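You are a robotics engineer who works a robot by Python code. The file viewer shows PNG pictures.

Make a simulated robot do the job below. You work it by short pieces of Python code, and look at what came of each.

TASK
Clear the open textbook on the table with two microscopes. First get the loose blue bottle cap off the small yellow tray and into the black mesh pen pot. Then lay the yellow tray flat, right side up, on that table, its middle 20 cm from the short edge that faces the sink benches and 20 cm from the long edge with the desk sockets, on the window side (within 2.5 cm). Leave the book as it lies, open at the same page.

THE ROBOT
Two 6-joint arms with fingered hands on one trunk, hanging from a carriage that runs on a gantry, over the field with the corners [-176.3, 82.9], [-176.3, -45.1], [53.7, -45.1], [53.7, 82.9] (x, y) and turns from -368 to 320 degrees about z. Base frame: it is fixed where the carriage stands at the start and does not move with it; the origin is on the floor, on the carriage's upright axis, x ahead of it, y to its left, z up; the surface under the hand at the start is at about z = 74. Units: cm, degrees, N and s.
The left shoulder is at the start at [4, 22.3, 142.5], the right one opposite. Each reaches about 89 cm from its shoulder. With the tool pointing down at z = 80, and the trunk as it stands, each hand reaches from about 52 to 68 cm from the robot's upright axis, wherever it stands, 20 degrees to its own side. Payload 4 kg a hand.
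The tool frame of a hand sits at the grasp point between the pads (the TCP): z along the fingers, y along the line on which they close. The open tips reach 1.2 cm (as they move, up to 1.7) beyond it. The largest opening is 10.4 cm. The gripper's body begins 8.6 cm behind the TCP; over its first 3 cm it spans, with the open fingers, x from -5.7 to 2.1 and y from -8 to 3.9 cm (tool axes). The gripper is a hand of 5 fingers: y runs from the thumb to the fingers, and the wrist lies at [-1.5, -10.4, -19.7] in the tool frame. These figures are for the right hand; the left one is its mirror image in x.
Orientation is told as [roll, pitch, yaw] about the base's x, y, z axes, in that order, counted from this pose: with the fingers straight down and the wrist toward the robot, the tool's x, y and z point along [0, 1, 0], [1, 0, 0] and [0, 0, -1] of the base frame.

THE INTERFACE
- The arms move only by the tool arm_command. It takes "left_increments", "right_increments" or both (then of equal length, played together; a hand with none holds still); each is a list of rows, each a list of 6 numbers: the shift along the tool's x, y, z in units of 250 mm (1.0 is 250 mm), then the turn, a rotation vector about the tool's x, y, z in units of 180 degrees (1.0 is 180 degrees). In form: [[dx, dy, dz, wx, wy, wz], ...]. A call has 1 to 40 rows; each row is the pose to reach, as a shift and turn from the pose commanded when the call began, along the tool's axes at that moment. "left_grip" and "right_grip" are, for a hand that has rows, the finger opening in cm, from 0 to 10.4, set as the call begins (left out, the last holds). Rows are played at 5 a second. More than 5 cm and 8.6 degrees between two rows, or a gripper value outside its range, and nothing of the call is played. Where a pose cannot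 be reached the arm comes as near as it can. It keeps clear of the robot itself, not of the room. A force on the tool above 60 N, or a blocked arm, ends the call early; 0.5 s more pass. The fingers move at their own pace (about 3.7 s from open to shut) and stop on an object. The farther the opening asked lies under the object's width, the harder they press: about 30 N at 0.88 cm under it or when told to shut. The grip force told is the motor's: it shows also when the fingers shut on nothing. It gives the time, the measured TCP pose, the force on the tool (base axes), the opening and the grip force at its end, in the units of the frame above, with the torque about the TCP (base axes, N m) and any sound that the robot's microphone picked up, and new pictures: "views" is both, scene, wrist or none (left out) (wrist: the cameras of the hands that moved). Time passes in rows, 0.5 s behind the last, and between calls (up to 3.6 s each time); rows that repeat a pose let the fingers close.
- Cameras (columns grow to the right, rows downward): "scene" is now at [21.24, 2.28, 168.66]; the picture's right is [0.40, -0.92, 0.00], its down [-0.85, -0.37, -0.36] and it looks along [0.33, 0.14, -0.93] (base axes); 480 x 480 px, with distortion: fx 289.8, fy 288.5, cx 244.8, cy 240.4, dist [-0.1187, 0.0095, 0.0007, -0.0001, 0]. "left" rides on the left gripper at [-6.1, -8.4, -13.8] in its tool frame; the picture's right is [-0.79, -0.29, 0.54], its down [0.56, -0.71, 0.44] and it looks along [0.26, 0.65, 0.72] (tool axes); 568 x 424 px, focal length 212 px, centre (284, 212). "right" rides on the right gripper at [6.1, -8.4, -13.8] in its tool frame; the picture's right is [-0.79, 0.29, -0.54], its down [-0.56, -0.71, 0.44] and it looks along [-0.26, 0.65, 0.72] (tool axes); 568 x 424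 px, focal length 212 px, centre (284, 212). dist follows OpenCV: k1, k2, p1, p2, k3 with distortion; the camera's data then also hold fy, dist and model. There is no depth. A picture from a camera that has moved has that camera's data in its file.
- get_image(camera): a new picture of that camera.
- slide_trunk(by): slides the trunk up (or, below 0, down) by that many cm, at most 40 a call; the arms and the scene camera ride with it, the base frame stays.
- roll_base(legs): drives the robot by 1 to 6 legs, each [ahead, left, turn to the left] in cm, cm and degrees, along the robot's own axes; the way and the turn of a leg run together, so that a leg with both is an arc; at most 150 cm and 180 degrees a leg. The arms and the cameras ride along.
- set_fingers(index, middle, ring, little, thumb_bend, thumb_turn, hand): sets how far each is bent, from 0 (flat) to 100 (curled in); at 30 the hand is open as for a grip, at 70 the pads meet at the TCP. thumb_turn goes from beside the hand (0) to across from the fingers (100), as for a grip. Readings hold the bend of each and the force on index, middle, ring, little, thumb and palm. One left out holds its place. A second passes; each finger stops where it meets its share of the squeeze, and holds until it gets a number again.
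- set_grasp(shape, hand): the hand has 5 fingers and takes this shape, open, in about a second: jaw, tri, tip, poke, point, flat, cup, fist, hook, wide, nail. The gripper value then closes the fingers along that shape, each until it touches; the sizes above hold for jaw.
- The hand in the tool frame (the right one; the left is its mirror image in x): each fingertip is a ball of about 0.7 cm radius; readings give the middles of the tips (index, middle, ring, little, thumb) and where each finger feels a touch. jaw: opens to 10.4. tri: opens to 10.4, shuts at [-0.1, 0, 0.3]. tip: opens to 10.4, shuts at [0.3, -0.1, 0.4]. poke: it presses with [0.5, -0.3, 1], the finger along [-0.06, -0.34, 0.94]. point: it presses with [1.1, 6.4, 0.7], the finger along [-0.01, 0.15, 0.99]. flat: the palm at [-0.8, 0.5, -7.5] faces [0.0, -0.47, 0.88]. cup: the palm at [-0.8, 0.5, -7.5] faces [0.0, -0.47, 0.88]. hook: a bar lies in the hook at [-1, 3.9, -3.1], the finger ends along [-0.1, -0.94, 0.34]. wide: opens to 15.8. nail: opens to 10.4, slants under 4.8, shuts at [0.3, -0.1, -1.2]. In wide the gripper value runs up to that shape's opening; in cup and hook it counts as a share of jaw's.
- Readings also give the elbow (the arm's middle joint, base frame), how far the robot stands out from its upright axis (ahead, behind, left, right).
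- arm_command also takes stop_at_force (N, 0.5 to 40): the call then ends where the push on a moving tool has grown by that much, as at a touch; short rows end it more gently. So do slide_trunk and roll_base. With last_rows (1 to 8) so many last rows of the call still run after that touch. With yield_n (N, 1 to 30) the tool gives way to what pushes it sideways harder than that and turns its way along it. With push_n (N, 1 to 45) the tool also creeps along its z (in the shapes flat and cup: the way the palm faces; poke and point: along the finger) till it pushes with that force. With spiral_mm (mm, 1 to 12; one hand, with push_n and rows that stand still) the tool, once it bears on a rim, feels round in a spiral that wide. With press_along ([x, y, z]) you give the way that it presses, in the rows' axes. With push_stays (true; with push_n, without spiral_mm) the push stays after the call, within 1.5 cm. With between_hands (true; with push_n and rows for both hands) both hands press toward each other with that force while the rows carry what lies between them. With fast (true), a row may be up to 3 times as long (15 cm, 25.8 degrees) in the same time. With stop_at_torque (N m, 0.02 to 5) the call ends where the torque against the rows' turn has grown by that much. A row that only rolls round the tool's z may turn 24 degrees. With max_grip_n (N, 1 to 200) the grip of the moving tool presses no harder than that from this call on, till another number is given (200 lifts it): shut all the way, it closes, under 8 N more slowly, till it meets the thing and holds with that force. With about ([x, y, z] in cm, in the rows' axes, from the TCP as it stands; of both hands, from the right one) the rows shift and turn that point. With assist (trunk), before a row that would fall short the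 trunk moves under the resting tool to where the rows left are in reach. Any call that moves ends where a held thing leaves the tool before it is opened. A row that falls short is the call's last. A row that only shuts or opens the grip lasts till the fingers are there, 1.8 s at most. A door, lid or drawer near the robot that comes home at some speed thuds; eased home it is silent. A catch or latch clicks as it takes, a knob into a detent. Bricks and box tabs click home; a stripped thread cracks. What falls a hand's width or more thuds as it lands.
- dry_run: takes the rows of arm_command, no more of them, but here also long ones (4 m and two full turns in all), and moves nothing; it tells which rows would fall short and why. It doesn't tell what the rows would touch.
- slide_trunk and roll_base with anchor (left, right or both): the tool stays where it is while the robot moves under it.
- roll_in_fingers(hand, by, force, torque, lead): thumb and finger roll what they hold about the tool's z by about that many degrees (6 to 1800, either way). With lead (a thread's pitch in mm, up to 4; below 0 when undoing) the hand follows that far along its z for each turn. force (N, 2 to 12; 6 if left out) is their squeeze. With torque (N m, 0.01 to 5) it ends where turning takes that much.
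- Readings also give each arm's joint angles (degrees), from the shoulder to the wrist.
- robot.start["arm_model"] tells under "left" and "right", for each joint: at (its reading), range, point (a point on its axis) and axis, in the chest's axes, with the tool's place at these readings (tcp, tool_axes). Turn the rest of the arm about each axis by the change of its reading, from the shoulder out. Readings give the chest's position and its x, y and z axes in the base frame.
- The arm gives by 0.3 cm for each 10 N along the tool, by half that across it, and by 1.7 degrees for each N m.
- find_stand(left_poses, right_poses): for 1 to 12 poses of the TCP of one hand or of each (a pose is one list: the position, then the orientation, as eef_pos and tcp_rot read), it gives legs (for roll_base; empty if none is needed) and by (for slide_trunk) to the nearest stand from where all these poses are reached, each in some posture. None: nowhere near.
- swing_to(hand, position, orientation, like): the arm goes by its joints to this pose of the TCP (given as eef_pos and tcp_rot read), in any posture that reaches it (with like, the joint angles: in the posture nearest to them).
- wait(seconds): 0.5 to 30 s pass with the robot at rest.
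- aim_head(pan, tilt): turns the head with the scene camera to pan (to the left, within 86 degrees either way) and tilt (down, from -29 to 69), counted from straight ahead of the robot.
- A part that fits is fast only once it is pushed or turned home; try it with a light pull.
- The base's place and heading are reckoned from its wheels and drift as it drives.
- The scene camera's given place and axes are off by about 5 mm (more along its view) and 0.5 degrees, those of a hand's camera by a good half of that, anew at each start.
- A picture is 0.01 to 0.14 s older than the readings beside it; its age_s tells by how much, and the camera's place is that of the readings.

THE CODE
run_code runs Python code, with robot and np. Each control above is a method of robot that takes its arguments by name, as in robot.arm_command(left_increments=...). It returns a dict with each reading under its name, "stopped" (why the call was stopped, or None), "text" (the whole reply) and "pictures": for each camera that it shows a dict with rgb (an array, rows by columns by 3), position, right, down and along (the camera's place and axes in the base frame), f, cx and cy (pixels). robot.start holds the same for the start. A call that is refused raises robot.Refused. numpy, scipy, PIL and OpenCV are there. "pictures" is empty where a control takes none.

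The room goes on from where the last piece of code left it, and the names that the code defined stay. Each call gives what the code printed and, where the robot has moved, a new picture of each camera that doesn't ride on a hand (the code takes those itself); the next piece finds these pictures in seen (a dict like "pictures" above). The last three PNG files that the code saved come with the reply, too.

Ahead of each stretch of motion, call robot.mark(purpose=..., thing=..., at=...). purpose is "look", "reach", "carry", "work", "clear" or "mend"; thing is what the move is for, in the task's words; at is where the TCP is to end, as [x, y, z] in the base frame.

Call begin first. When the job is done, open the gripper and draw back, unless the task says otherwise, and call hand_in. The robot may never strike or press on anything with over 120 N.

Request:
begin()

```text
The code runs in /workdir/runs/start0.
time: 0.0
left_eef_pos: [59.22, 42.42, 109.61]
left_tcp_rot: [-0.1, 0.0, 0.0]
left_force: [0.6, -0.3, 0.0]
left_wrist_torque: [-0.01, -0.02, -0.01]
left_width: 10.37
left_finger_force: 0.1
left_shape: jaw
left_bend: [30.0, 30.0, 30.0, 30.0, 30.0, 98.0]
left_finger forces: [0.0, 0.1, 0.0, 0.0, 0.0, 0.0]
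left_fingertips: [[-1.12, 5.77, 0.31], [0.99, 5.95, 0.34], [3.08, 5.89, 0.01], [5.45, 5.5, -1.79], [0.0, -5.93, 0.25]]
left_joint angles: [26.4, 25.8, 0.0, 93.8, 25.6, -82.9, 1.7]
left_elbow: [20.37, 37.45, 116.08]
right_eef_pos: [39.56, -37.55, 109.56]
right_tcp_rot: [0.1, 0.0, 0.0]
right_force: [0.3, 0.5, 0.6]
right_wrist_torque: [-0.01, -0.01, -0.02]
right_width: 10.38
right_finger_force: 0.0
right_shape: jaw
right_bend: [30.0, 30.0, 30.0, 30.0, 30.0, 98.0]
right_finger forces: [0.0, 0.0, 0.0, 0.1, 0.0, 0.0]
right_fingertips: [[1.1, 5.79, 0.31], [-1.04, 5.84, 0.39], [-3.1, 5.89, 0.02], [-5.47, 5.4, -1.77], [0.0, -5.85, 0.23]]
right_joint angles: [-26.1, 67.8, 0.0, 137.4, 28.5, -61.5, 50.8]
right_elbow: [1.15, -54.29, 129.4]
trunk travel left (down, up): [-59.8, 20.2]
robot x, y, heading: [0.06, 0.36, -0.1]
stands out: [66.8, 9.4, 48.7, 62.2]
chest position: [-0.02, -0.01, 142.51]
chest axes: [[1.0, 0.0, 0.0], [0.0, 1.0, 0.0], [0.0, 0.0, 1.0]]
head pan, tilt: [23.6, 68.8]
at 0 s; pictures: scene
```

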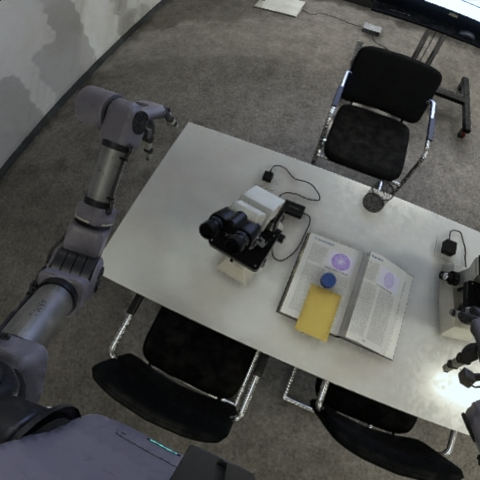

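```python
import pprint
from PIL import Image
s=robot.start
for k,v in s.items():
    if k in('pictures','text'): continue
    print(k, v)
print(s['pictures'].keys())
for k,v in s['pictures']['scene'].items():
    if k!='rgb': print(k,v)
P0=s['pictures']['scene']
Image.fromarray(P0['rgb']).resize((1440,1440),Image.BICUBIC).save('s0.png')
l=robot.get_image(camera='left'); r=robot.get_image(camera='right')
print(l.keys())
L0=l['pictures']['left'];R0=r['pictures']['right']
Image.fromarray(L0['rgb']).resize((1136,848),Image.BICUBIC).save('l0.png')
Image.fromarray(R0['rgb']).resize((1136,848),Image.BICUBIC).save('r0.png')
print({k:v for k,v in R0.items() if k!='rgb'})
```

```text
stopped None
time 0.0
left_eef_pos [59.22, 42.42, 109.61]
left_tcp_rot [-0.1, 0.0, 0.0]
left_force [0.6, -0.3, 0.0]
left_wrist_torque [-0.01, -0.02, -0.01]
left_width 10.37
left_finger_force 0.1
left_shape jaw
left_bend [30.0, 30.0, 30.0, 30.0, 30.0, 98.0]
left_finger forces [0.0, 0.1, 0.0, 0.0, 0.0, 0.0]
left_fingertips [[-1.12, 5.77, 0.31], [0.99, 5.95, 0.34], [3.08, 5.89, 0.01], [5.45, 5.5, -1.79], [0.0, -5.93, 0.25]]
left_joint angles [26.4, 25.8, 0.0, 93.8, 25.6, -82.9, 1.7]
left_elbow [20.37, 37.45, 116.08]
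right_eef_pos [39.56, -37.55, 109.56]
right_tcp_rot [0.1, 0.0, 0.0]
right_force [0.3, 0.5, 0.6]
right_wrist_torque [-0.01, -0.01, -0.02]
right_width 10.38
right_finger_force 0.0
right_shape jaw
right_bend [30.0, 30.0, 30.0, 30.0, 30.0, 98.0]
right_finger forces [0.0, 0.0, 0.0, 0.1, 0.0, 0.0]
right_fingertips [[1.1, 5.79, 0.31], [-1.04, 5.84, 0.39], [-3.1, 5.89, 0.02], [-5.47, 5.4, -1.77], [0.0, -5.85, 0.23]]
right_joint angles [-26.1, 67.8, 0.0, 137.4, 28.5, -61.5, 50.8]
right_elbow [1.15, -54.29, 129.4]
trunk travel left (down, up) [-59.8, 20.2]
robot x, y, heading [0.06, 0.36, -0.1]
stands out [66.8, 9.4, 48.7, 62.2]
chest position [-0.02, -0.01, 142.51]
chest axes [[1.0, 0.0, 0.0], [0.0, 1.0, 0.0], [0.0, 0.0, 1.0]]
head pan, tilt [23.6, 68.8]
arm_model {'left': {'at': [26.44, 25.83, 0.0, 93.82, 25.57, -82.89, 1.68], 'range': [[-66.0, 170.0], [-23.0, 147.0], [0.0, 0.0], [2.0, 144.0], [-164.0, 164.0], [-115.0, 115.0], [-172.0, 172.0]], 'point': [[4.0, 15.24, 0.0], [4.0, 22.3, 0.0], [8.14, 26.8, -8.32], [20.5, 37.3, -26.38], [30.46, 38.32, -23.81], [48.81, 43.97, -13.24], [52.12, 43.97, -17.63]], 'axis': [[0.0, -1.0, 0.0], [0.8954, 0.0, 0.4452], [0.0, 0.0, 0.0], [0.194, -0.9001, -0.3902], [-0.8667, 0.029, -0.498], [-0.0233, -0.9996, -0.0177], [-0.6018, -0.0001, 0.7987]], 'slides': [False, False, False, False, False, False, False], 'tcp': [59.25, 42.47, -32.96], 'tool_axes': [[0.0, 1.0, 0.0001], [1.0, 0.0, -0.0001], [-0.0001, 0.0001, -1.0]]}, 'right': {'at': [-26.06, 67.77, 0.0, 137.42, 28.52, -61.5, 50.84], 'range': [[-66.0, 170.0], [-23.0, 147.0], [0.0, 0.0], [2.0, 144.0], [-164.0, 164.0], [-115.0, 115.0], [-172.0, 172.0]], 'point': [[4.0, -15.23, 0.0], [4.0, -22.3, 0.0], [2.28, -31.86, -3.51], [1.0, -54.15, -13.02], [9.88, -49.31, -15.16], [29.09, -38.95, -13.23], [32.4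, -38.95, -17.63]], 'axis': [[0.0, -1.0, 0.0], [-0.8983, 0.0, 0.4393], [0.0, 0.0, 0.0], [0.4067, -0.3783, 0.8316], [0.7302, 0.6816, -0.047], [0.6195, -0.6315, 0.4664], [0.6016, 0.0003, -0.7988]], 'slides': [False, False, False, False, False, False, False], 'tcp': [39.53, -37.44, -32.96], 'tool_axes': [[-0.0002, 1.0, 0.0002], [1.0, 0.0002, -0.0002], [-0.0002, 0.0002, -1.0]]}}
dict_keys(['scene', 'right', 'left'])
position [ 21.24   2.28 168.66]
right [ 0.3998 -0.9166  0.    ]
down [-0.8543 -0.3726 -0.3624]
along [ 0.3321  0.1449 -0.932 ]
f 289.8
cx 244.8
cy 240.4
fy 288.5
dist [-1.187e-01  9.500e-03  7.000e-04 -1.000e-04  0.000e+00]
model radial
age_s 0.043
dict_keys(['stopped', 'text', 'taken', 'pictures'])
{'position': array([ 31.13, -31.36, 123.26]), 'right': array([ 0.2884, -0.7891,  0.5423]), 'down': array([-0.7053, -0.5581, -0.4371]), 'along': array([ 0.6476, -0.2565, -0.7175]), 'f': 212.1, 'cx': 284.0, 'cy': 212.0, 'age_s': 0.032}
at 0 s; pictures: s0.png, l0.png, r0.png
```

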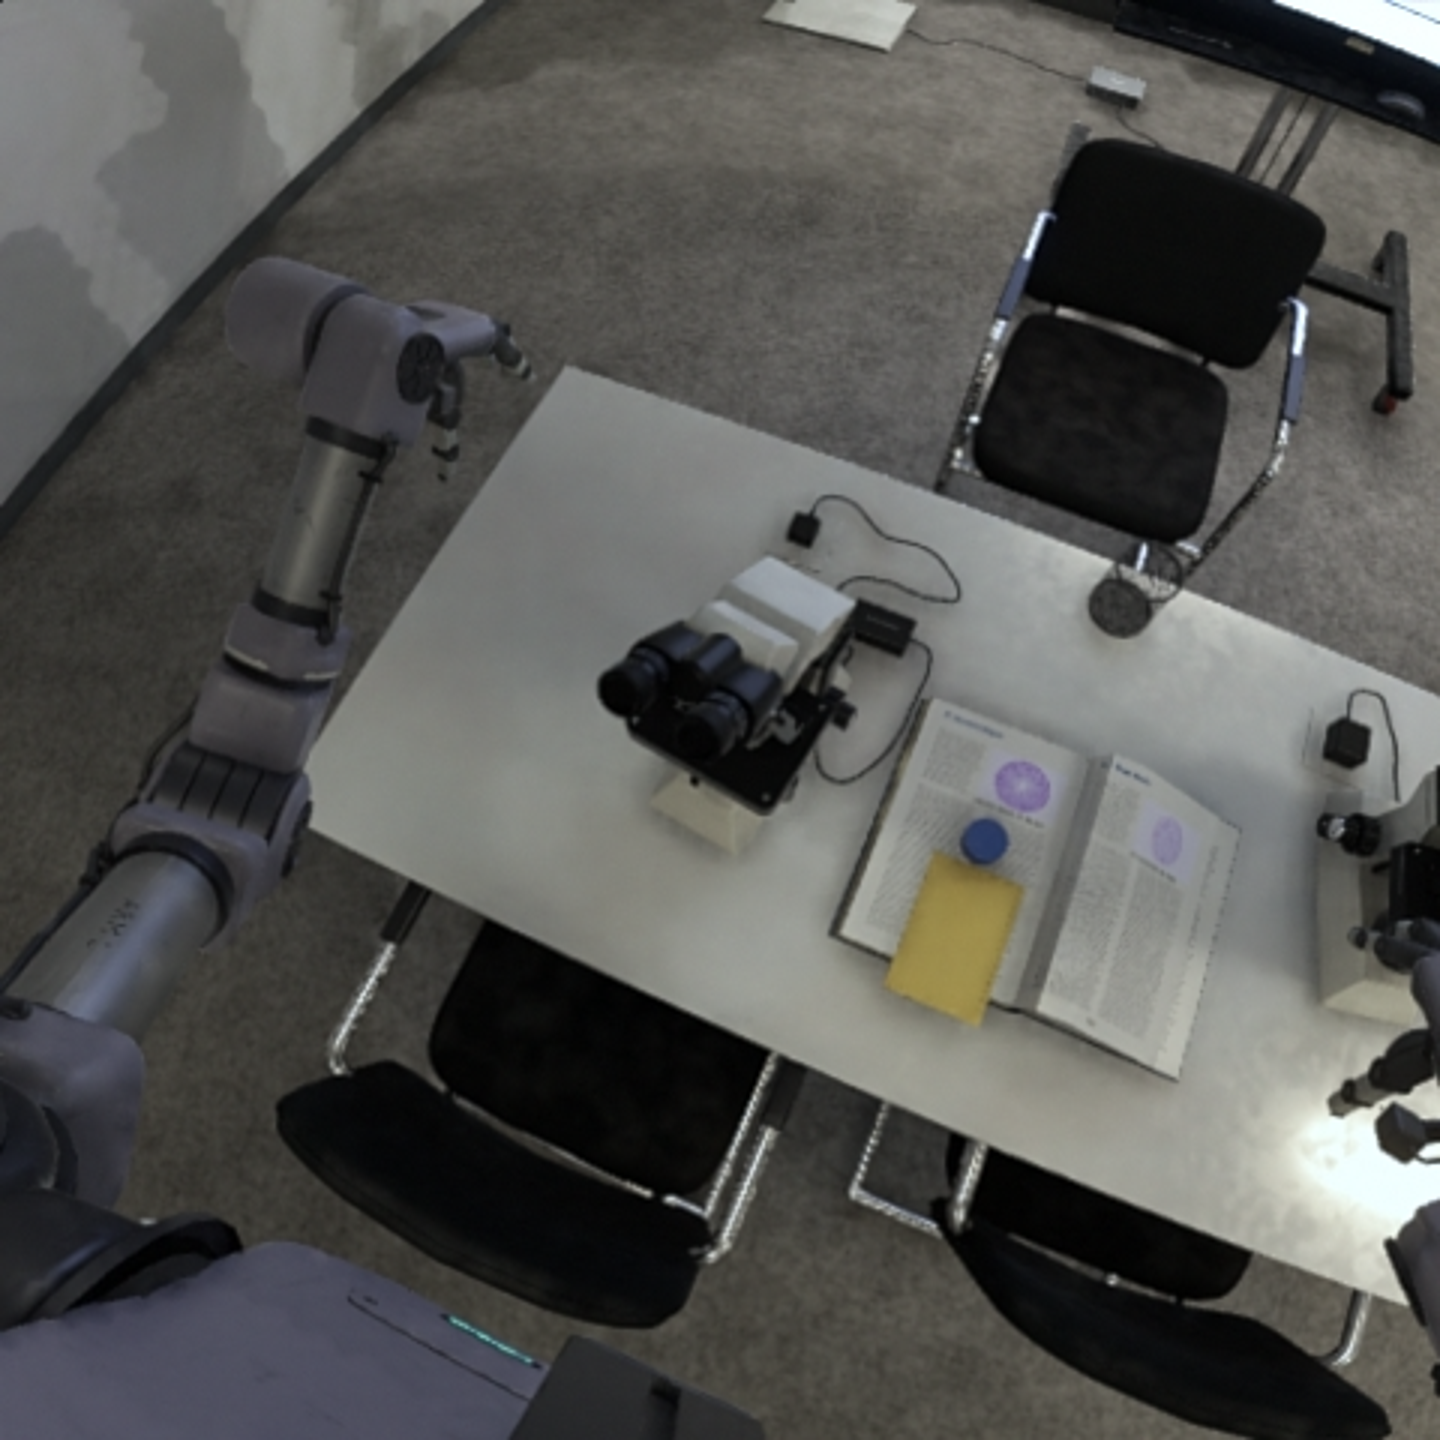

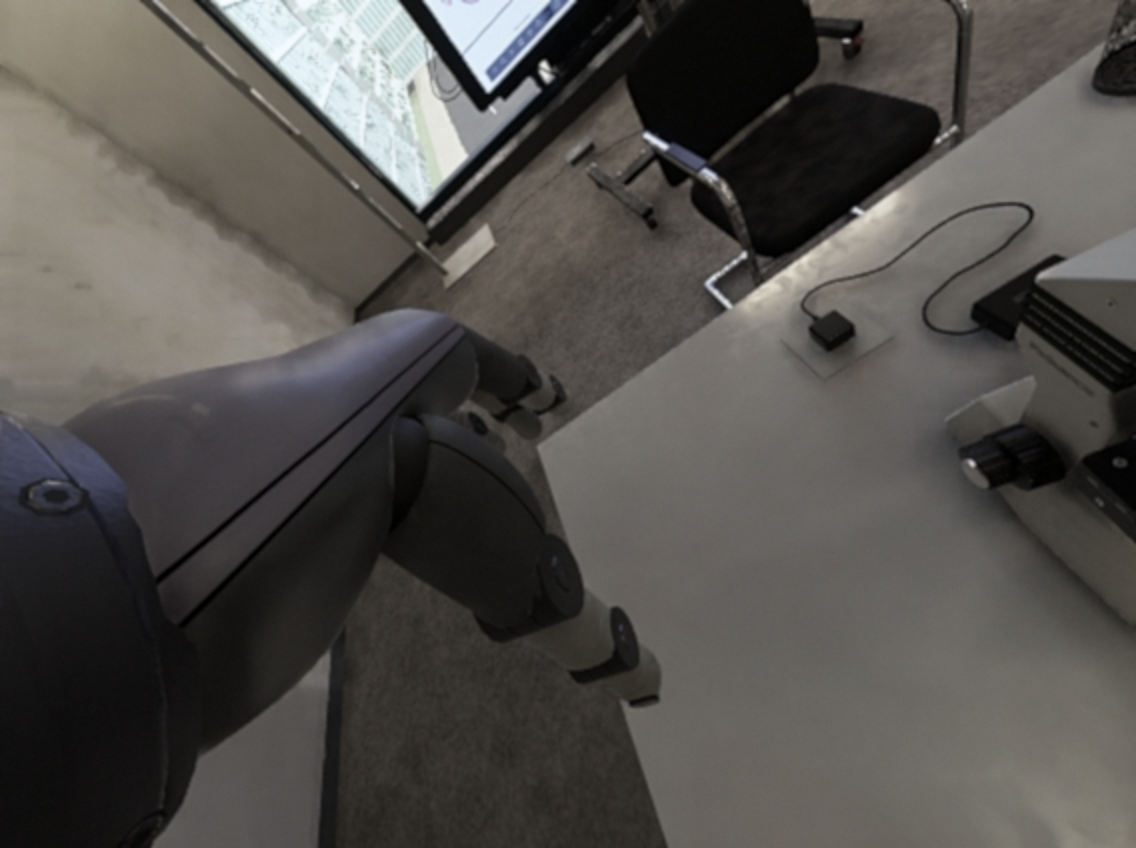

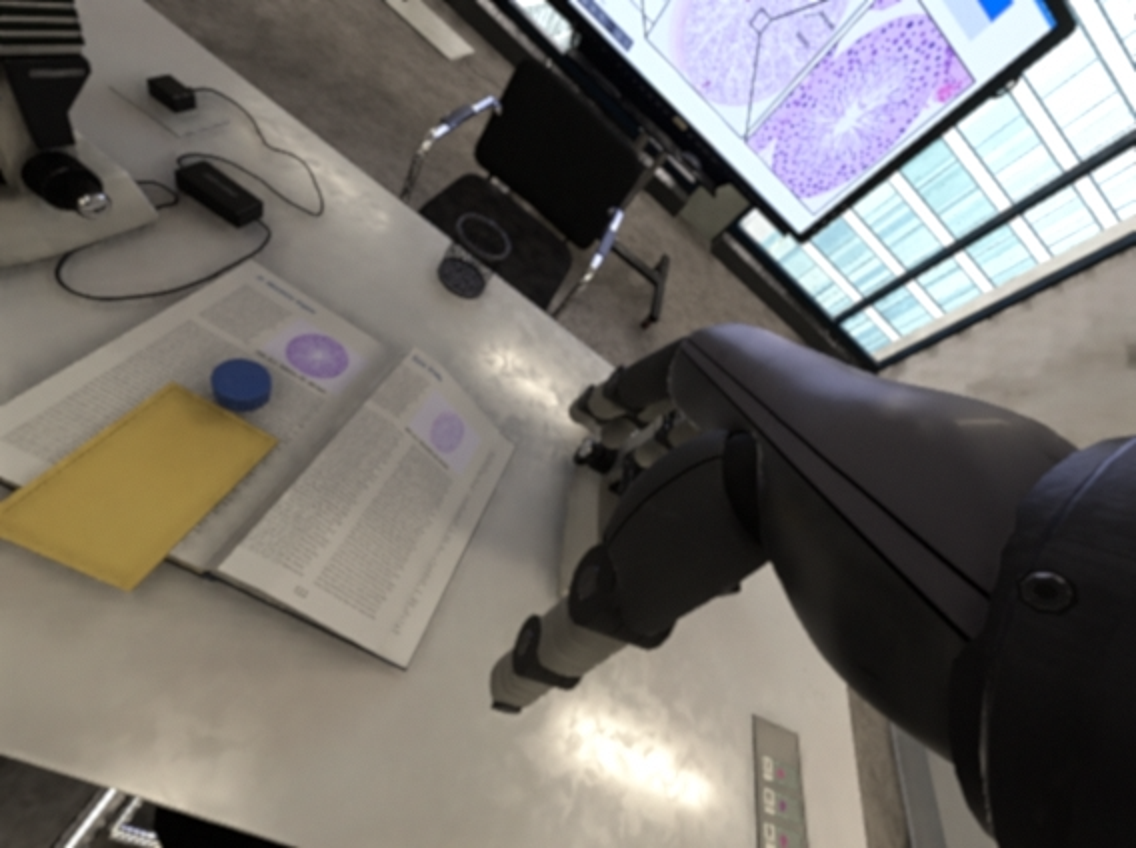

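```python
import cv2
from PIL import ImageDraw
from scipy.spatial.transform import Rotation as Rot
def K(P): return np.array([[P['f'],0,P['cx']],[0,P.get('fy',P['f']),P['cy']],[0,0,1.]])
def Dd(P): return np.array(P.get('dist',np.zeros(5)),float)
def Rc(P): return np.array([P['right'],P['down'],P['along']],float)
def ray(P,u,v):
    x=cv2.undistortPointsIter(np.array([[[u,v]]],float),K(P),Dd(P),None,None,(3,100,1e-9))[0,0]
    d=Rc(P).T@np.array([x[0],x[1],1]); return d/np.linalg.norm(d)
def onz(P,u,v,z):
    d=ray(P,u,v);p=np.array(P['position'],float);return p+d*(z-p[2])/d[2]
def proj(P,X):
    X=np.atleast_2d(np.array(X,float));c=(X-P['position'])@Rc(P).T
    return cv2.projectPoints(c,np.zeros(3),np.zeros(3),K(P),Dd(P))[0][:,0]
def tri(obs):
    A=np.zeros((3,3));b=np.zeros(3)
    for P,u,v in obs:
        d=ray(P,u,v);M=np.eye(3)-np.outer(d,d);A+=M;b+=M@P['position']
    X=np.linalg.solve(A,b)
    return X,[np.round(proj(P,X)[0]-[u,v],1) for P,u,v in obs]
def crop(P,x0,y0,x1,y1,name,sc=None,gam=1.0,pts=None,grid=10):
    if sc is None: sc=max(1,int(1100/max(x1-x0,y1-y0)))
    a=P['rgb'][y0:y1,x0:x1].astype(float)/255
    im=Image.fromarray((a**gam*255).astype(np.uint8)).resize(((x1-x0)*sc,(y1-y0)*sc),Image.BICUBIC)
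    d=ImageDraw.Draw(im)
    for x in range(-(-x0//grid)*grid,x1,grid):
        X=(x-x0+.5)*sc;d.line([X,0,X,8],fill='red');d.text((X+2,8),str(x),fill='red')
    for y in range(-(-y0//grid)*grid,y1,grid):
        Y=(y-y0+.5)*sc;d.line([0,Y,8,Y],fill='red');d.text((10,Y-5),str(y),fill='red')
    if pts is not None:
        for u,v in pts:
            X=(u-x0+.5)*sc;Y=(v-y0+.5)*sc;d.ellipse([X-2,Y-2,X+2,Y+2],fill='lime')
    im.save(name);return sc
np.set_printoptions(precision=2,suppress=True)
print(crop(P0,280,255,360,350,'a.png',sc=12))
print(crop(R0,0,165,160,305,'b.png',sc=7))
print(crop(R0,200,90,280,165,'c.png',sc=12,gam=.6))
```

```text
12
7
12
at 0 s; pictures: a.png, b.png, c.png
```

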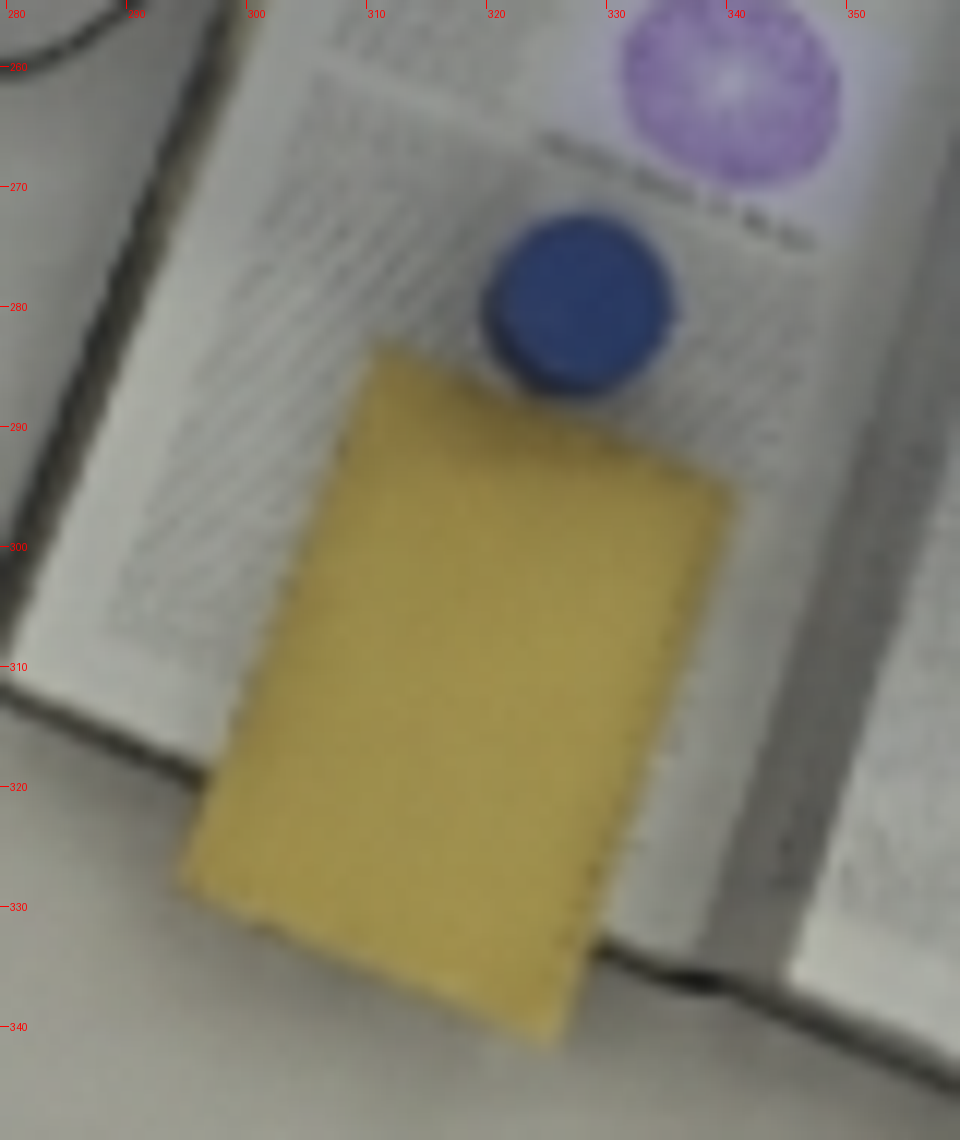

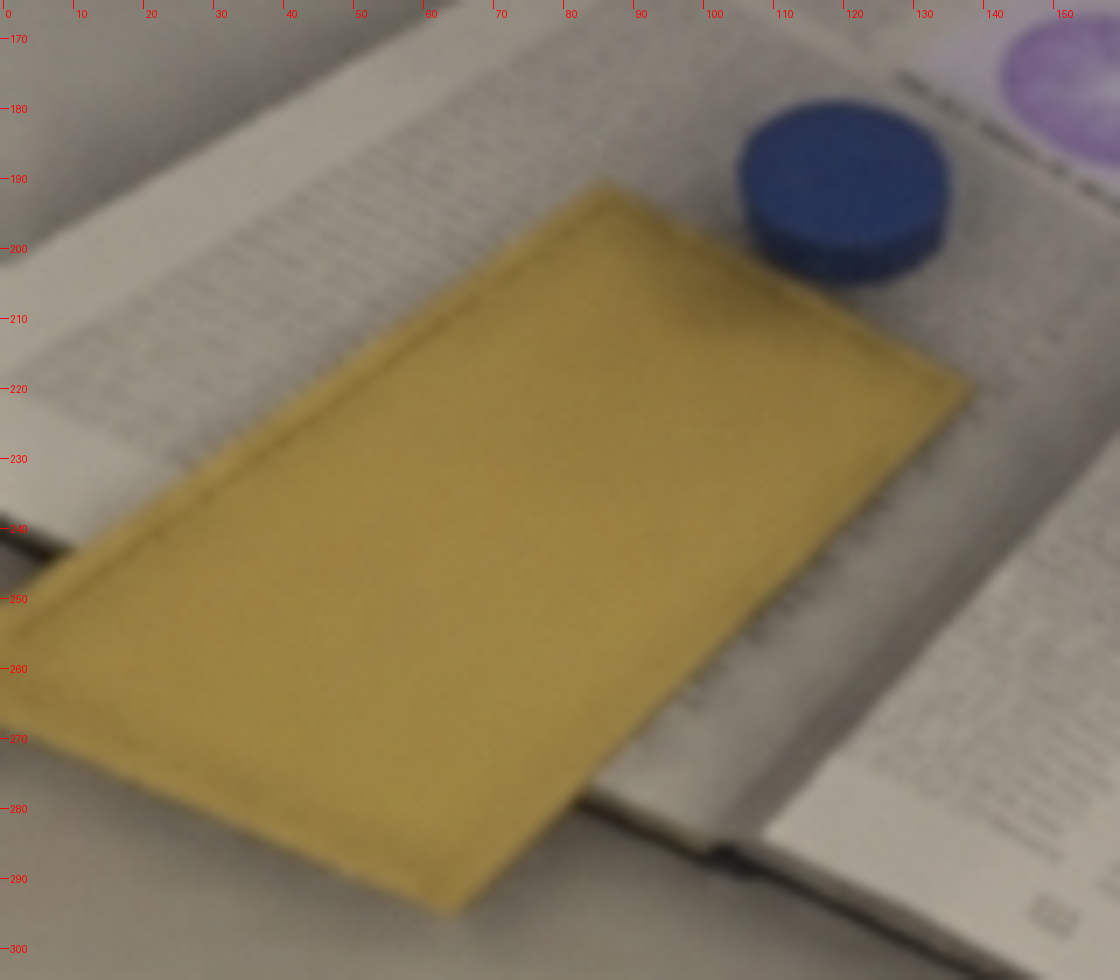

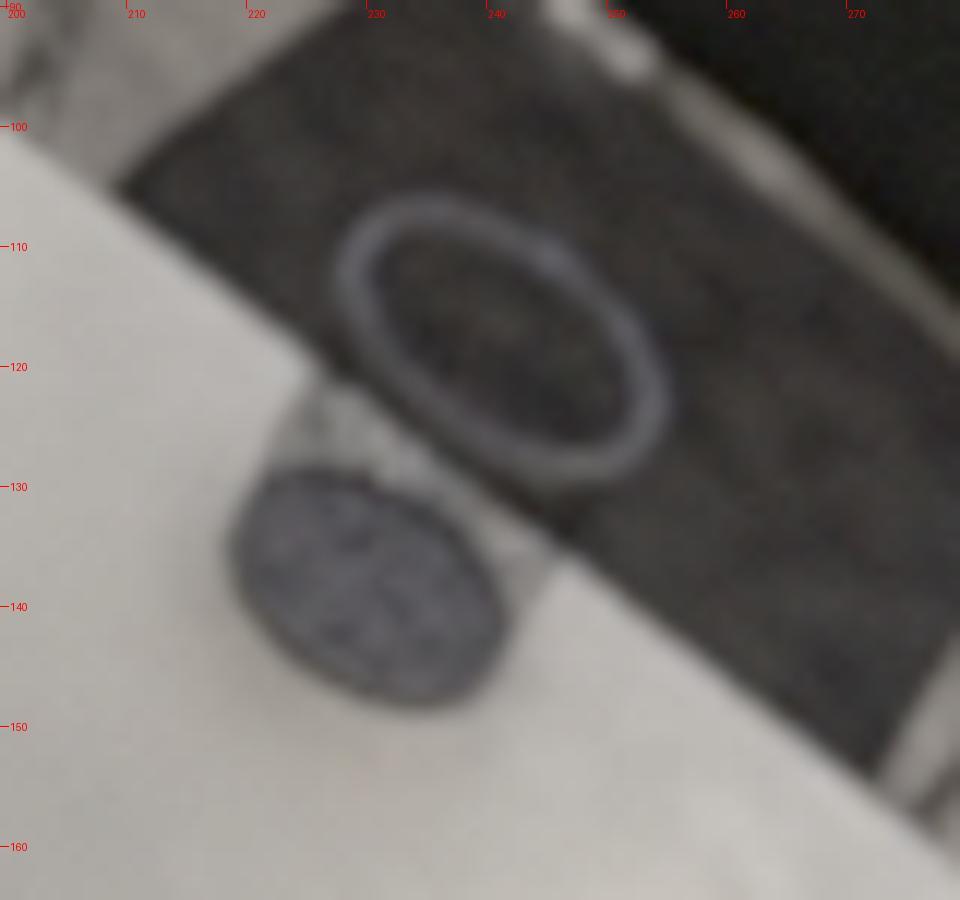

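```python
def T(n,*o):
    X,e=tri(o);print(n,X,e);return X
T('cap top',(P0,328.2,279.4),(R0,120,189.3))
T('tray FL',(P0,310.5,282.4),(R0,85.6,190))
T('tray FR',(P0,341.3,295),(R0,139,219.7))
T('tray NR',(P0,325.8,342.3),(R0,64,296))
T('purple',(P0,340.5,261.5),(R0,158,177))
T('pot bottom',(P0,373,201.7),(R0,230.2,138.6))
T('pot top',(P0,382.5,190),(R0,241.5,117.3))
T('book NR',(P0,392.5,358.5),(R0,202,333))
T('book gutter near',(P0,345.3,335.8),(R0,108.5,283.5))
for uv in [(188.7,121),(104,248),(104,276.5),(467,433.5),(479,231)]:
    print(uv,onz(P0,*uv,74))
for uv in [(268.7,222.5),(332,422),(540,32)]:
    print('L',uv,onz(L0,*uv,74))
for uv in [(424,345),(431,422),(0,376),(150,422),(75,0),(305,182),(377,357)]:
    print('R',uv,onz(R0,*uv,74))
crop(P0,350,170,410,225,'a.png',sc=16,gam=.7)
crop(P0,260,220,430,370,'b.png',sc=7)
```

```text
cap top [ 52.22 -13.87  77.15] [array([ 0.1, -0.1]), array([-0.2,  0.2])]
tray FL [49.71 -9.12 74.63] [array([ 0., -0.]), array([-0.1,  0.1])]
tray FR [ 49.59 -19.91  75.14] [array([ 0.1, -0.1]), array([-0.2,  0.2])]
tray NR [ 33.4  -20.    74.84] [array([ 0. , -0.1]), array([-0.1,  0.2])]
purple [ 60.54 -16.22  75.17] [array([ 0.1, -0.1]), array([-0.1,  0.1])]
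pot bottom [ 89.77 -21.6   72.9 ] [array([-0.1,  0.1]), array([ 0.2, -0. ])]
pot top [ 89.32 -21.52  82.49] [array([ 0.5, -0.2]), array([-0.6,  0.1])]
book NR [ 37.06 -43.19  71.63] [array([-0. ,  0.2]), array([ 0.1, -0.3])]
book gutter near [ 37.03 -24.21  78.15] [array([-0. ,  0.1]), array([ 0.1, -0.1])]
(188.7, 121) [96.18 61.36 74.  ]
(104, 248) [32.2  61.93 74.  ]
(104, 276.5) [23.32 56.09 74.  ]
(467, 433.5) [ 22.9  -73.51  74.  ]
(479, 231) [ 95.14 -65.05  74.  ]
L (268.7, 222.5) [95.76 60.51 74.  ]
L (332, 422) [46.52 60.91 74.  ]
L (540, 32) [ 95.18 -21.2   74.  ]
R (424, 345) [  61.89 -119.     74.  ]
R (431, 422) [  40.62 -117.61   74.  ]
R (0, 376) [ 23.28 -21.17  74.  ]
R (150, 422) [ 23.44 -41.61  74.  ]
R (75, 0) [95.71 33.85 74.  ]
R (305, 182) [ 94.62 -52.28  74.  ]
R (377, 357) [ 49.6  -93.62  74.  ]
at 0 s; pictures: a.png, b.png
```

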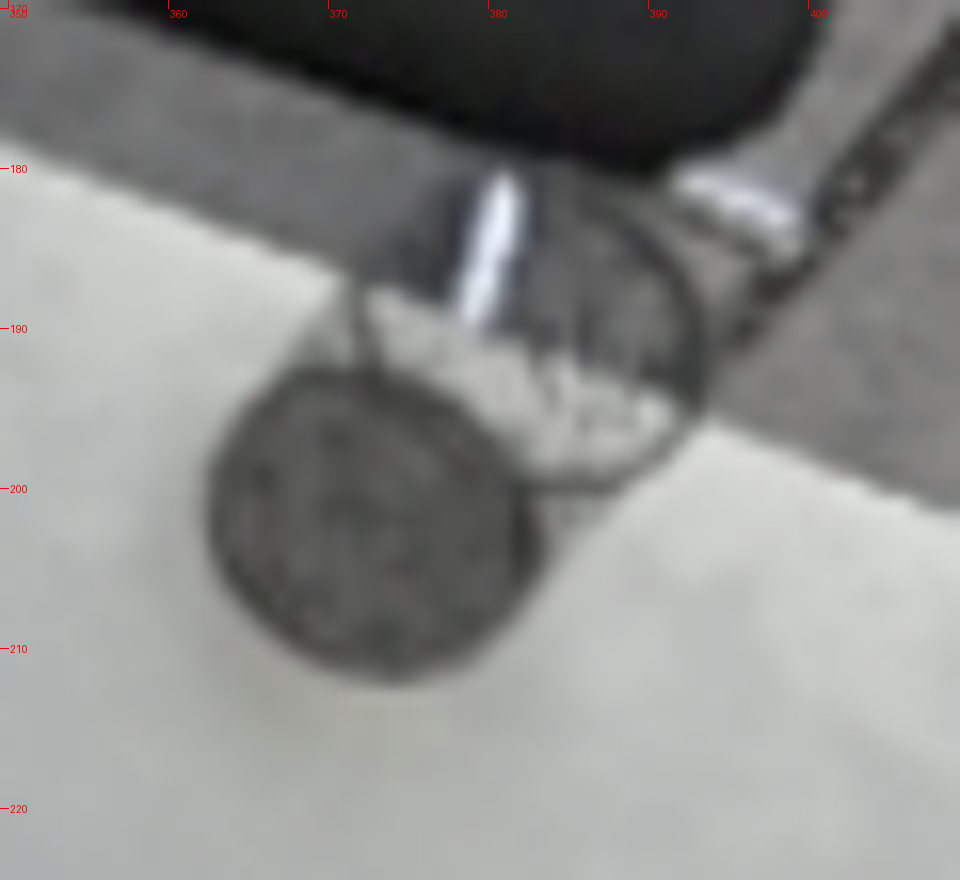

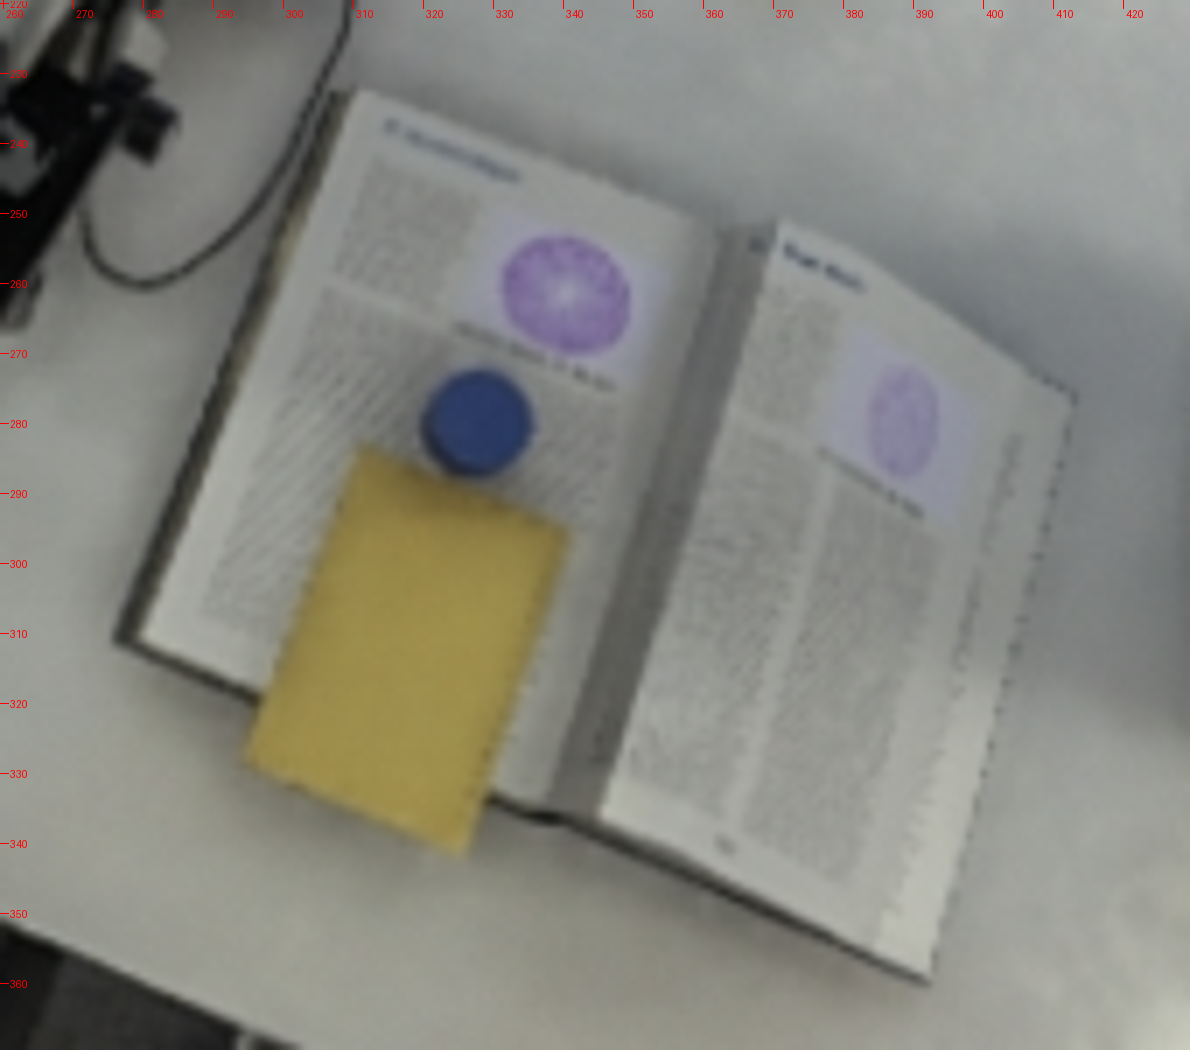

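```python
robot.mark(purpose='look',thing='sink benches and the short edge of the table',at=[39.56,-37.55,109.56])
r=robot.aim_head(pan=-62,tilt=42)
P1=r['pictures']['scene'];print({k:v for k,v in P1.items() if k!='rgb'})
crop(P1,0,0,480,480,'a.png',sc=3,gam=.8,grid=40)
```

```text
{'position': array([ 20.05,  -7.62, 172.07]), 'right': array([-0.88, -0.47,  0.  ]), 'down': array([-0.31,  0.59, -0.74]), 'along': array([ 0.35, -0.66, -0.67]), 'f': 289.8, 'cx': 244.8, 'cy': 240.4, 'fy': 288.5, 'dist': array([-0.12,  0.01,  0.  , -0.  ,  0.  ]), 'model': 'radial', 'age_s': 0.035}
at 2 s; pictures: scene, a.png
```

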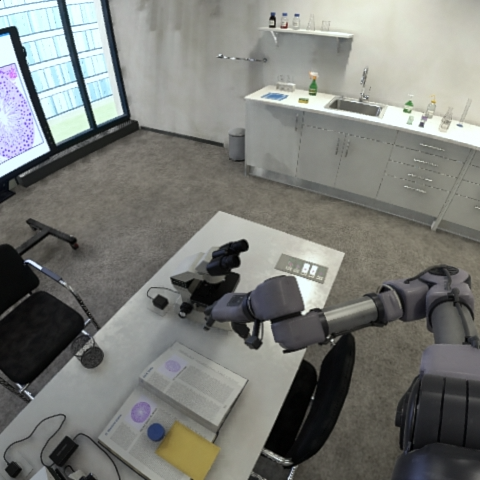

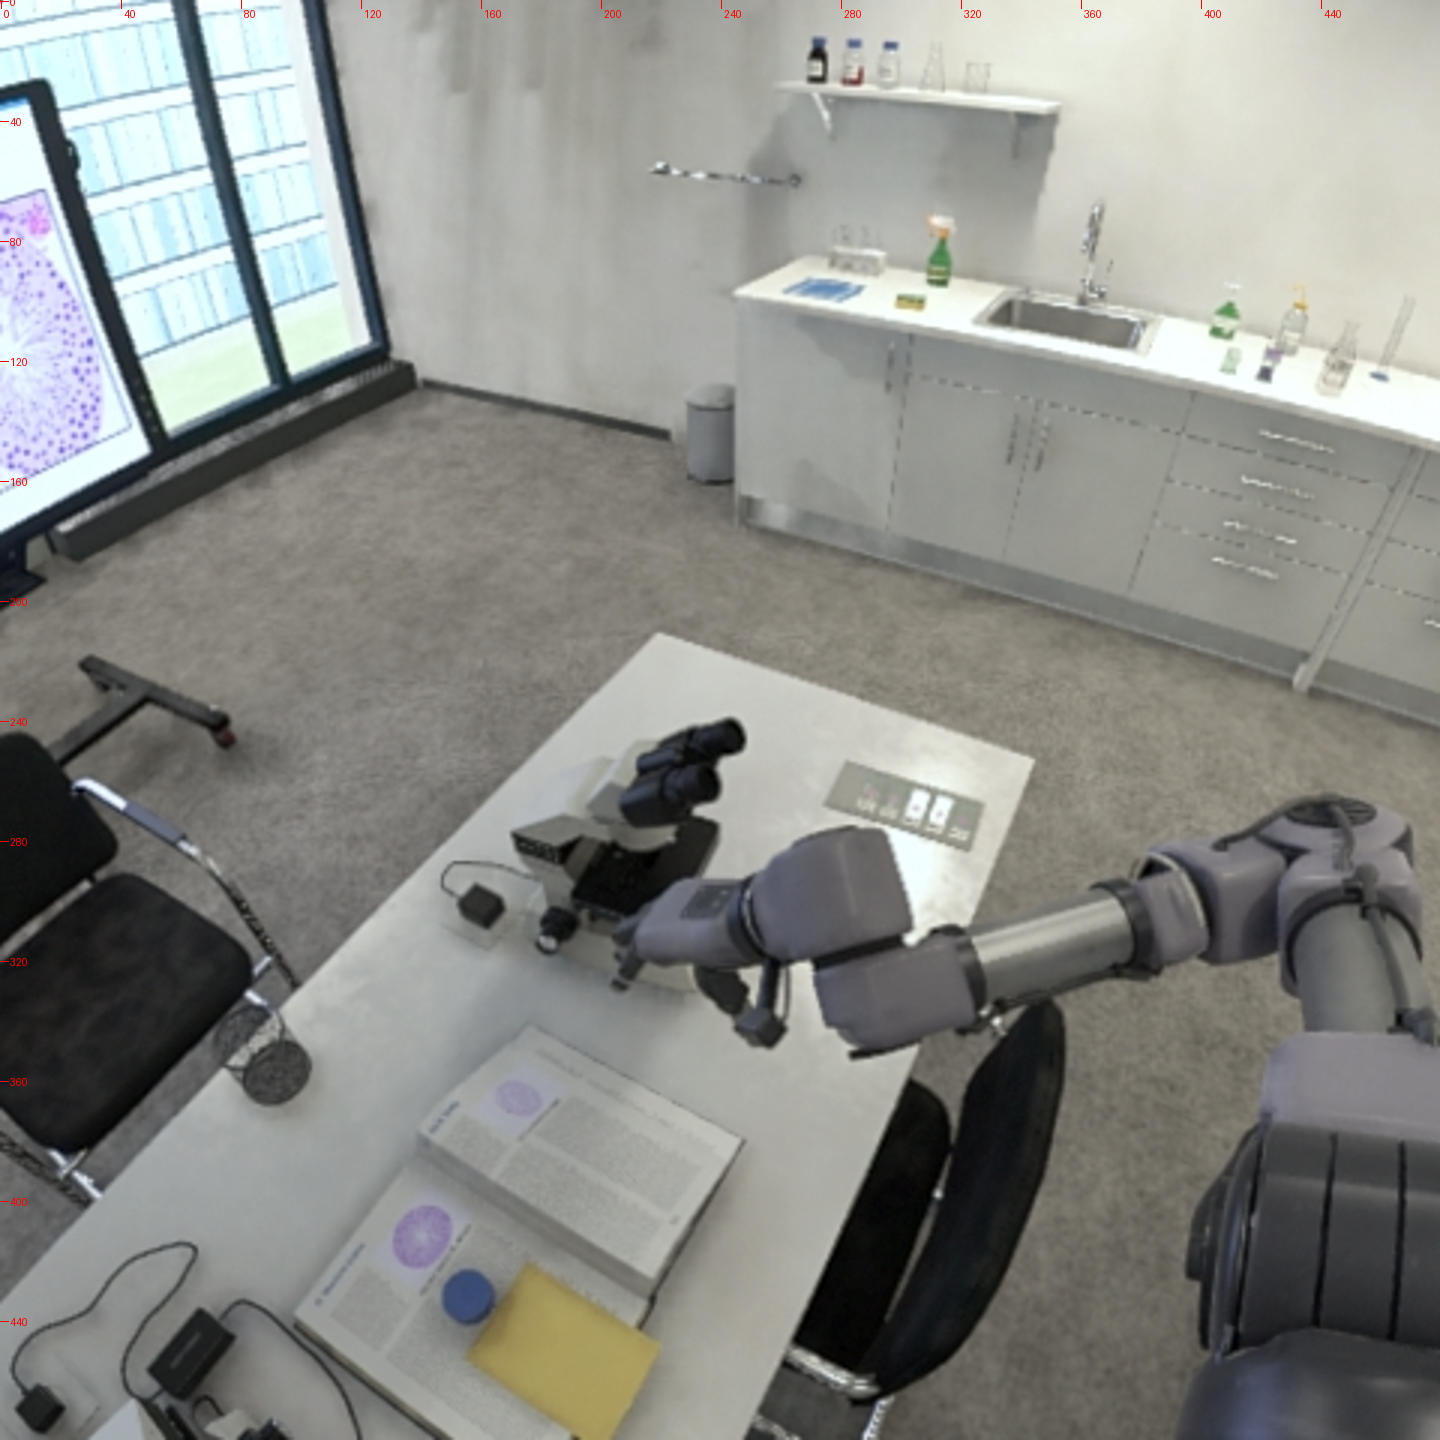

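```python
crop(P1,130,195,360,345,'a.png',sc=6,gam=.8)
crop(P1,90,335,260,480,'b.png',sc=8,gam=.9)
crop(P1,60,320,120,380,'c.png',sc=14,gam=.6)
for uv in [(219,210.3),(344.5,252.7)]:
    for z in (73,74): print(uv,onz(P1,*uv,z))
```

```text
(219, 210.3) [  97.24 -120.8    73.  ]
(219, 210.3) [  96.46 -119.66   74.  ]
(344.5, 252.7) [  23.93 -119.86   73.  ]
(344.5, 252.7) [  23.89 -118.72   74.  ]
at 2 s; pictures: a.png, b.png, c.png
```

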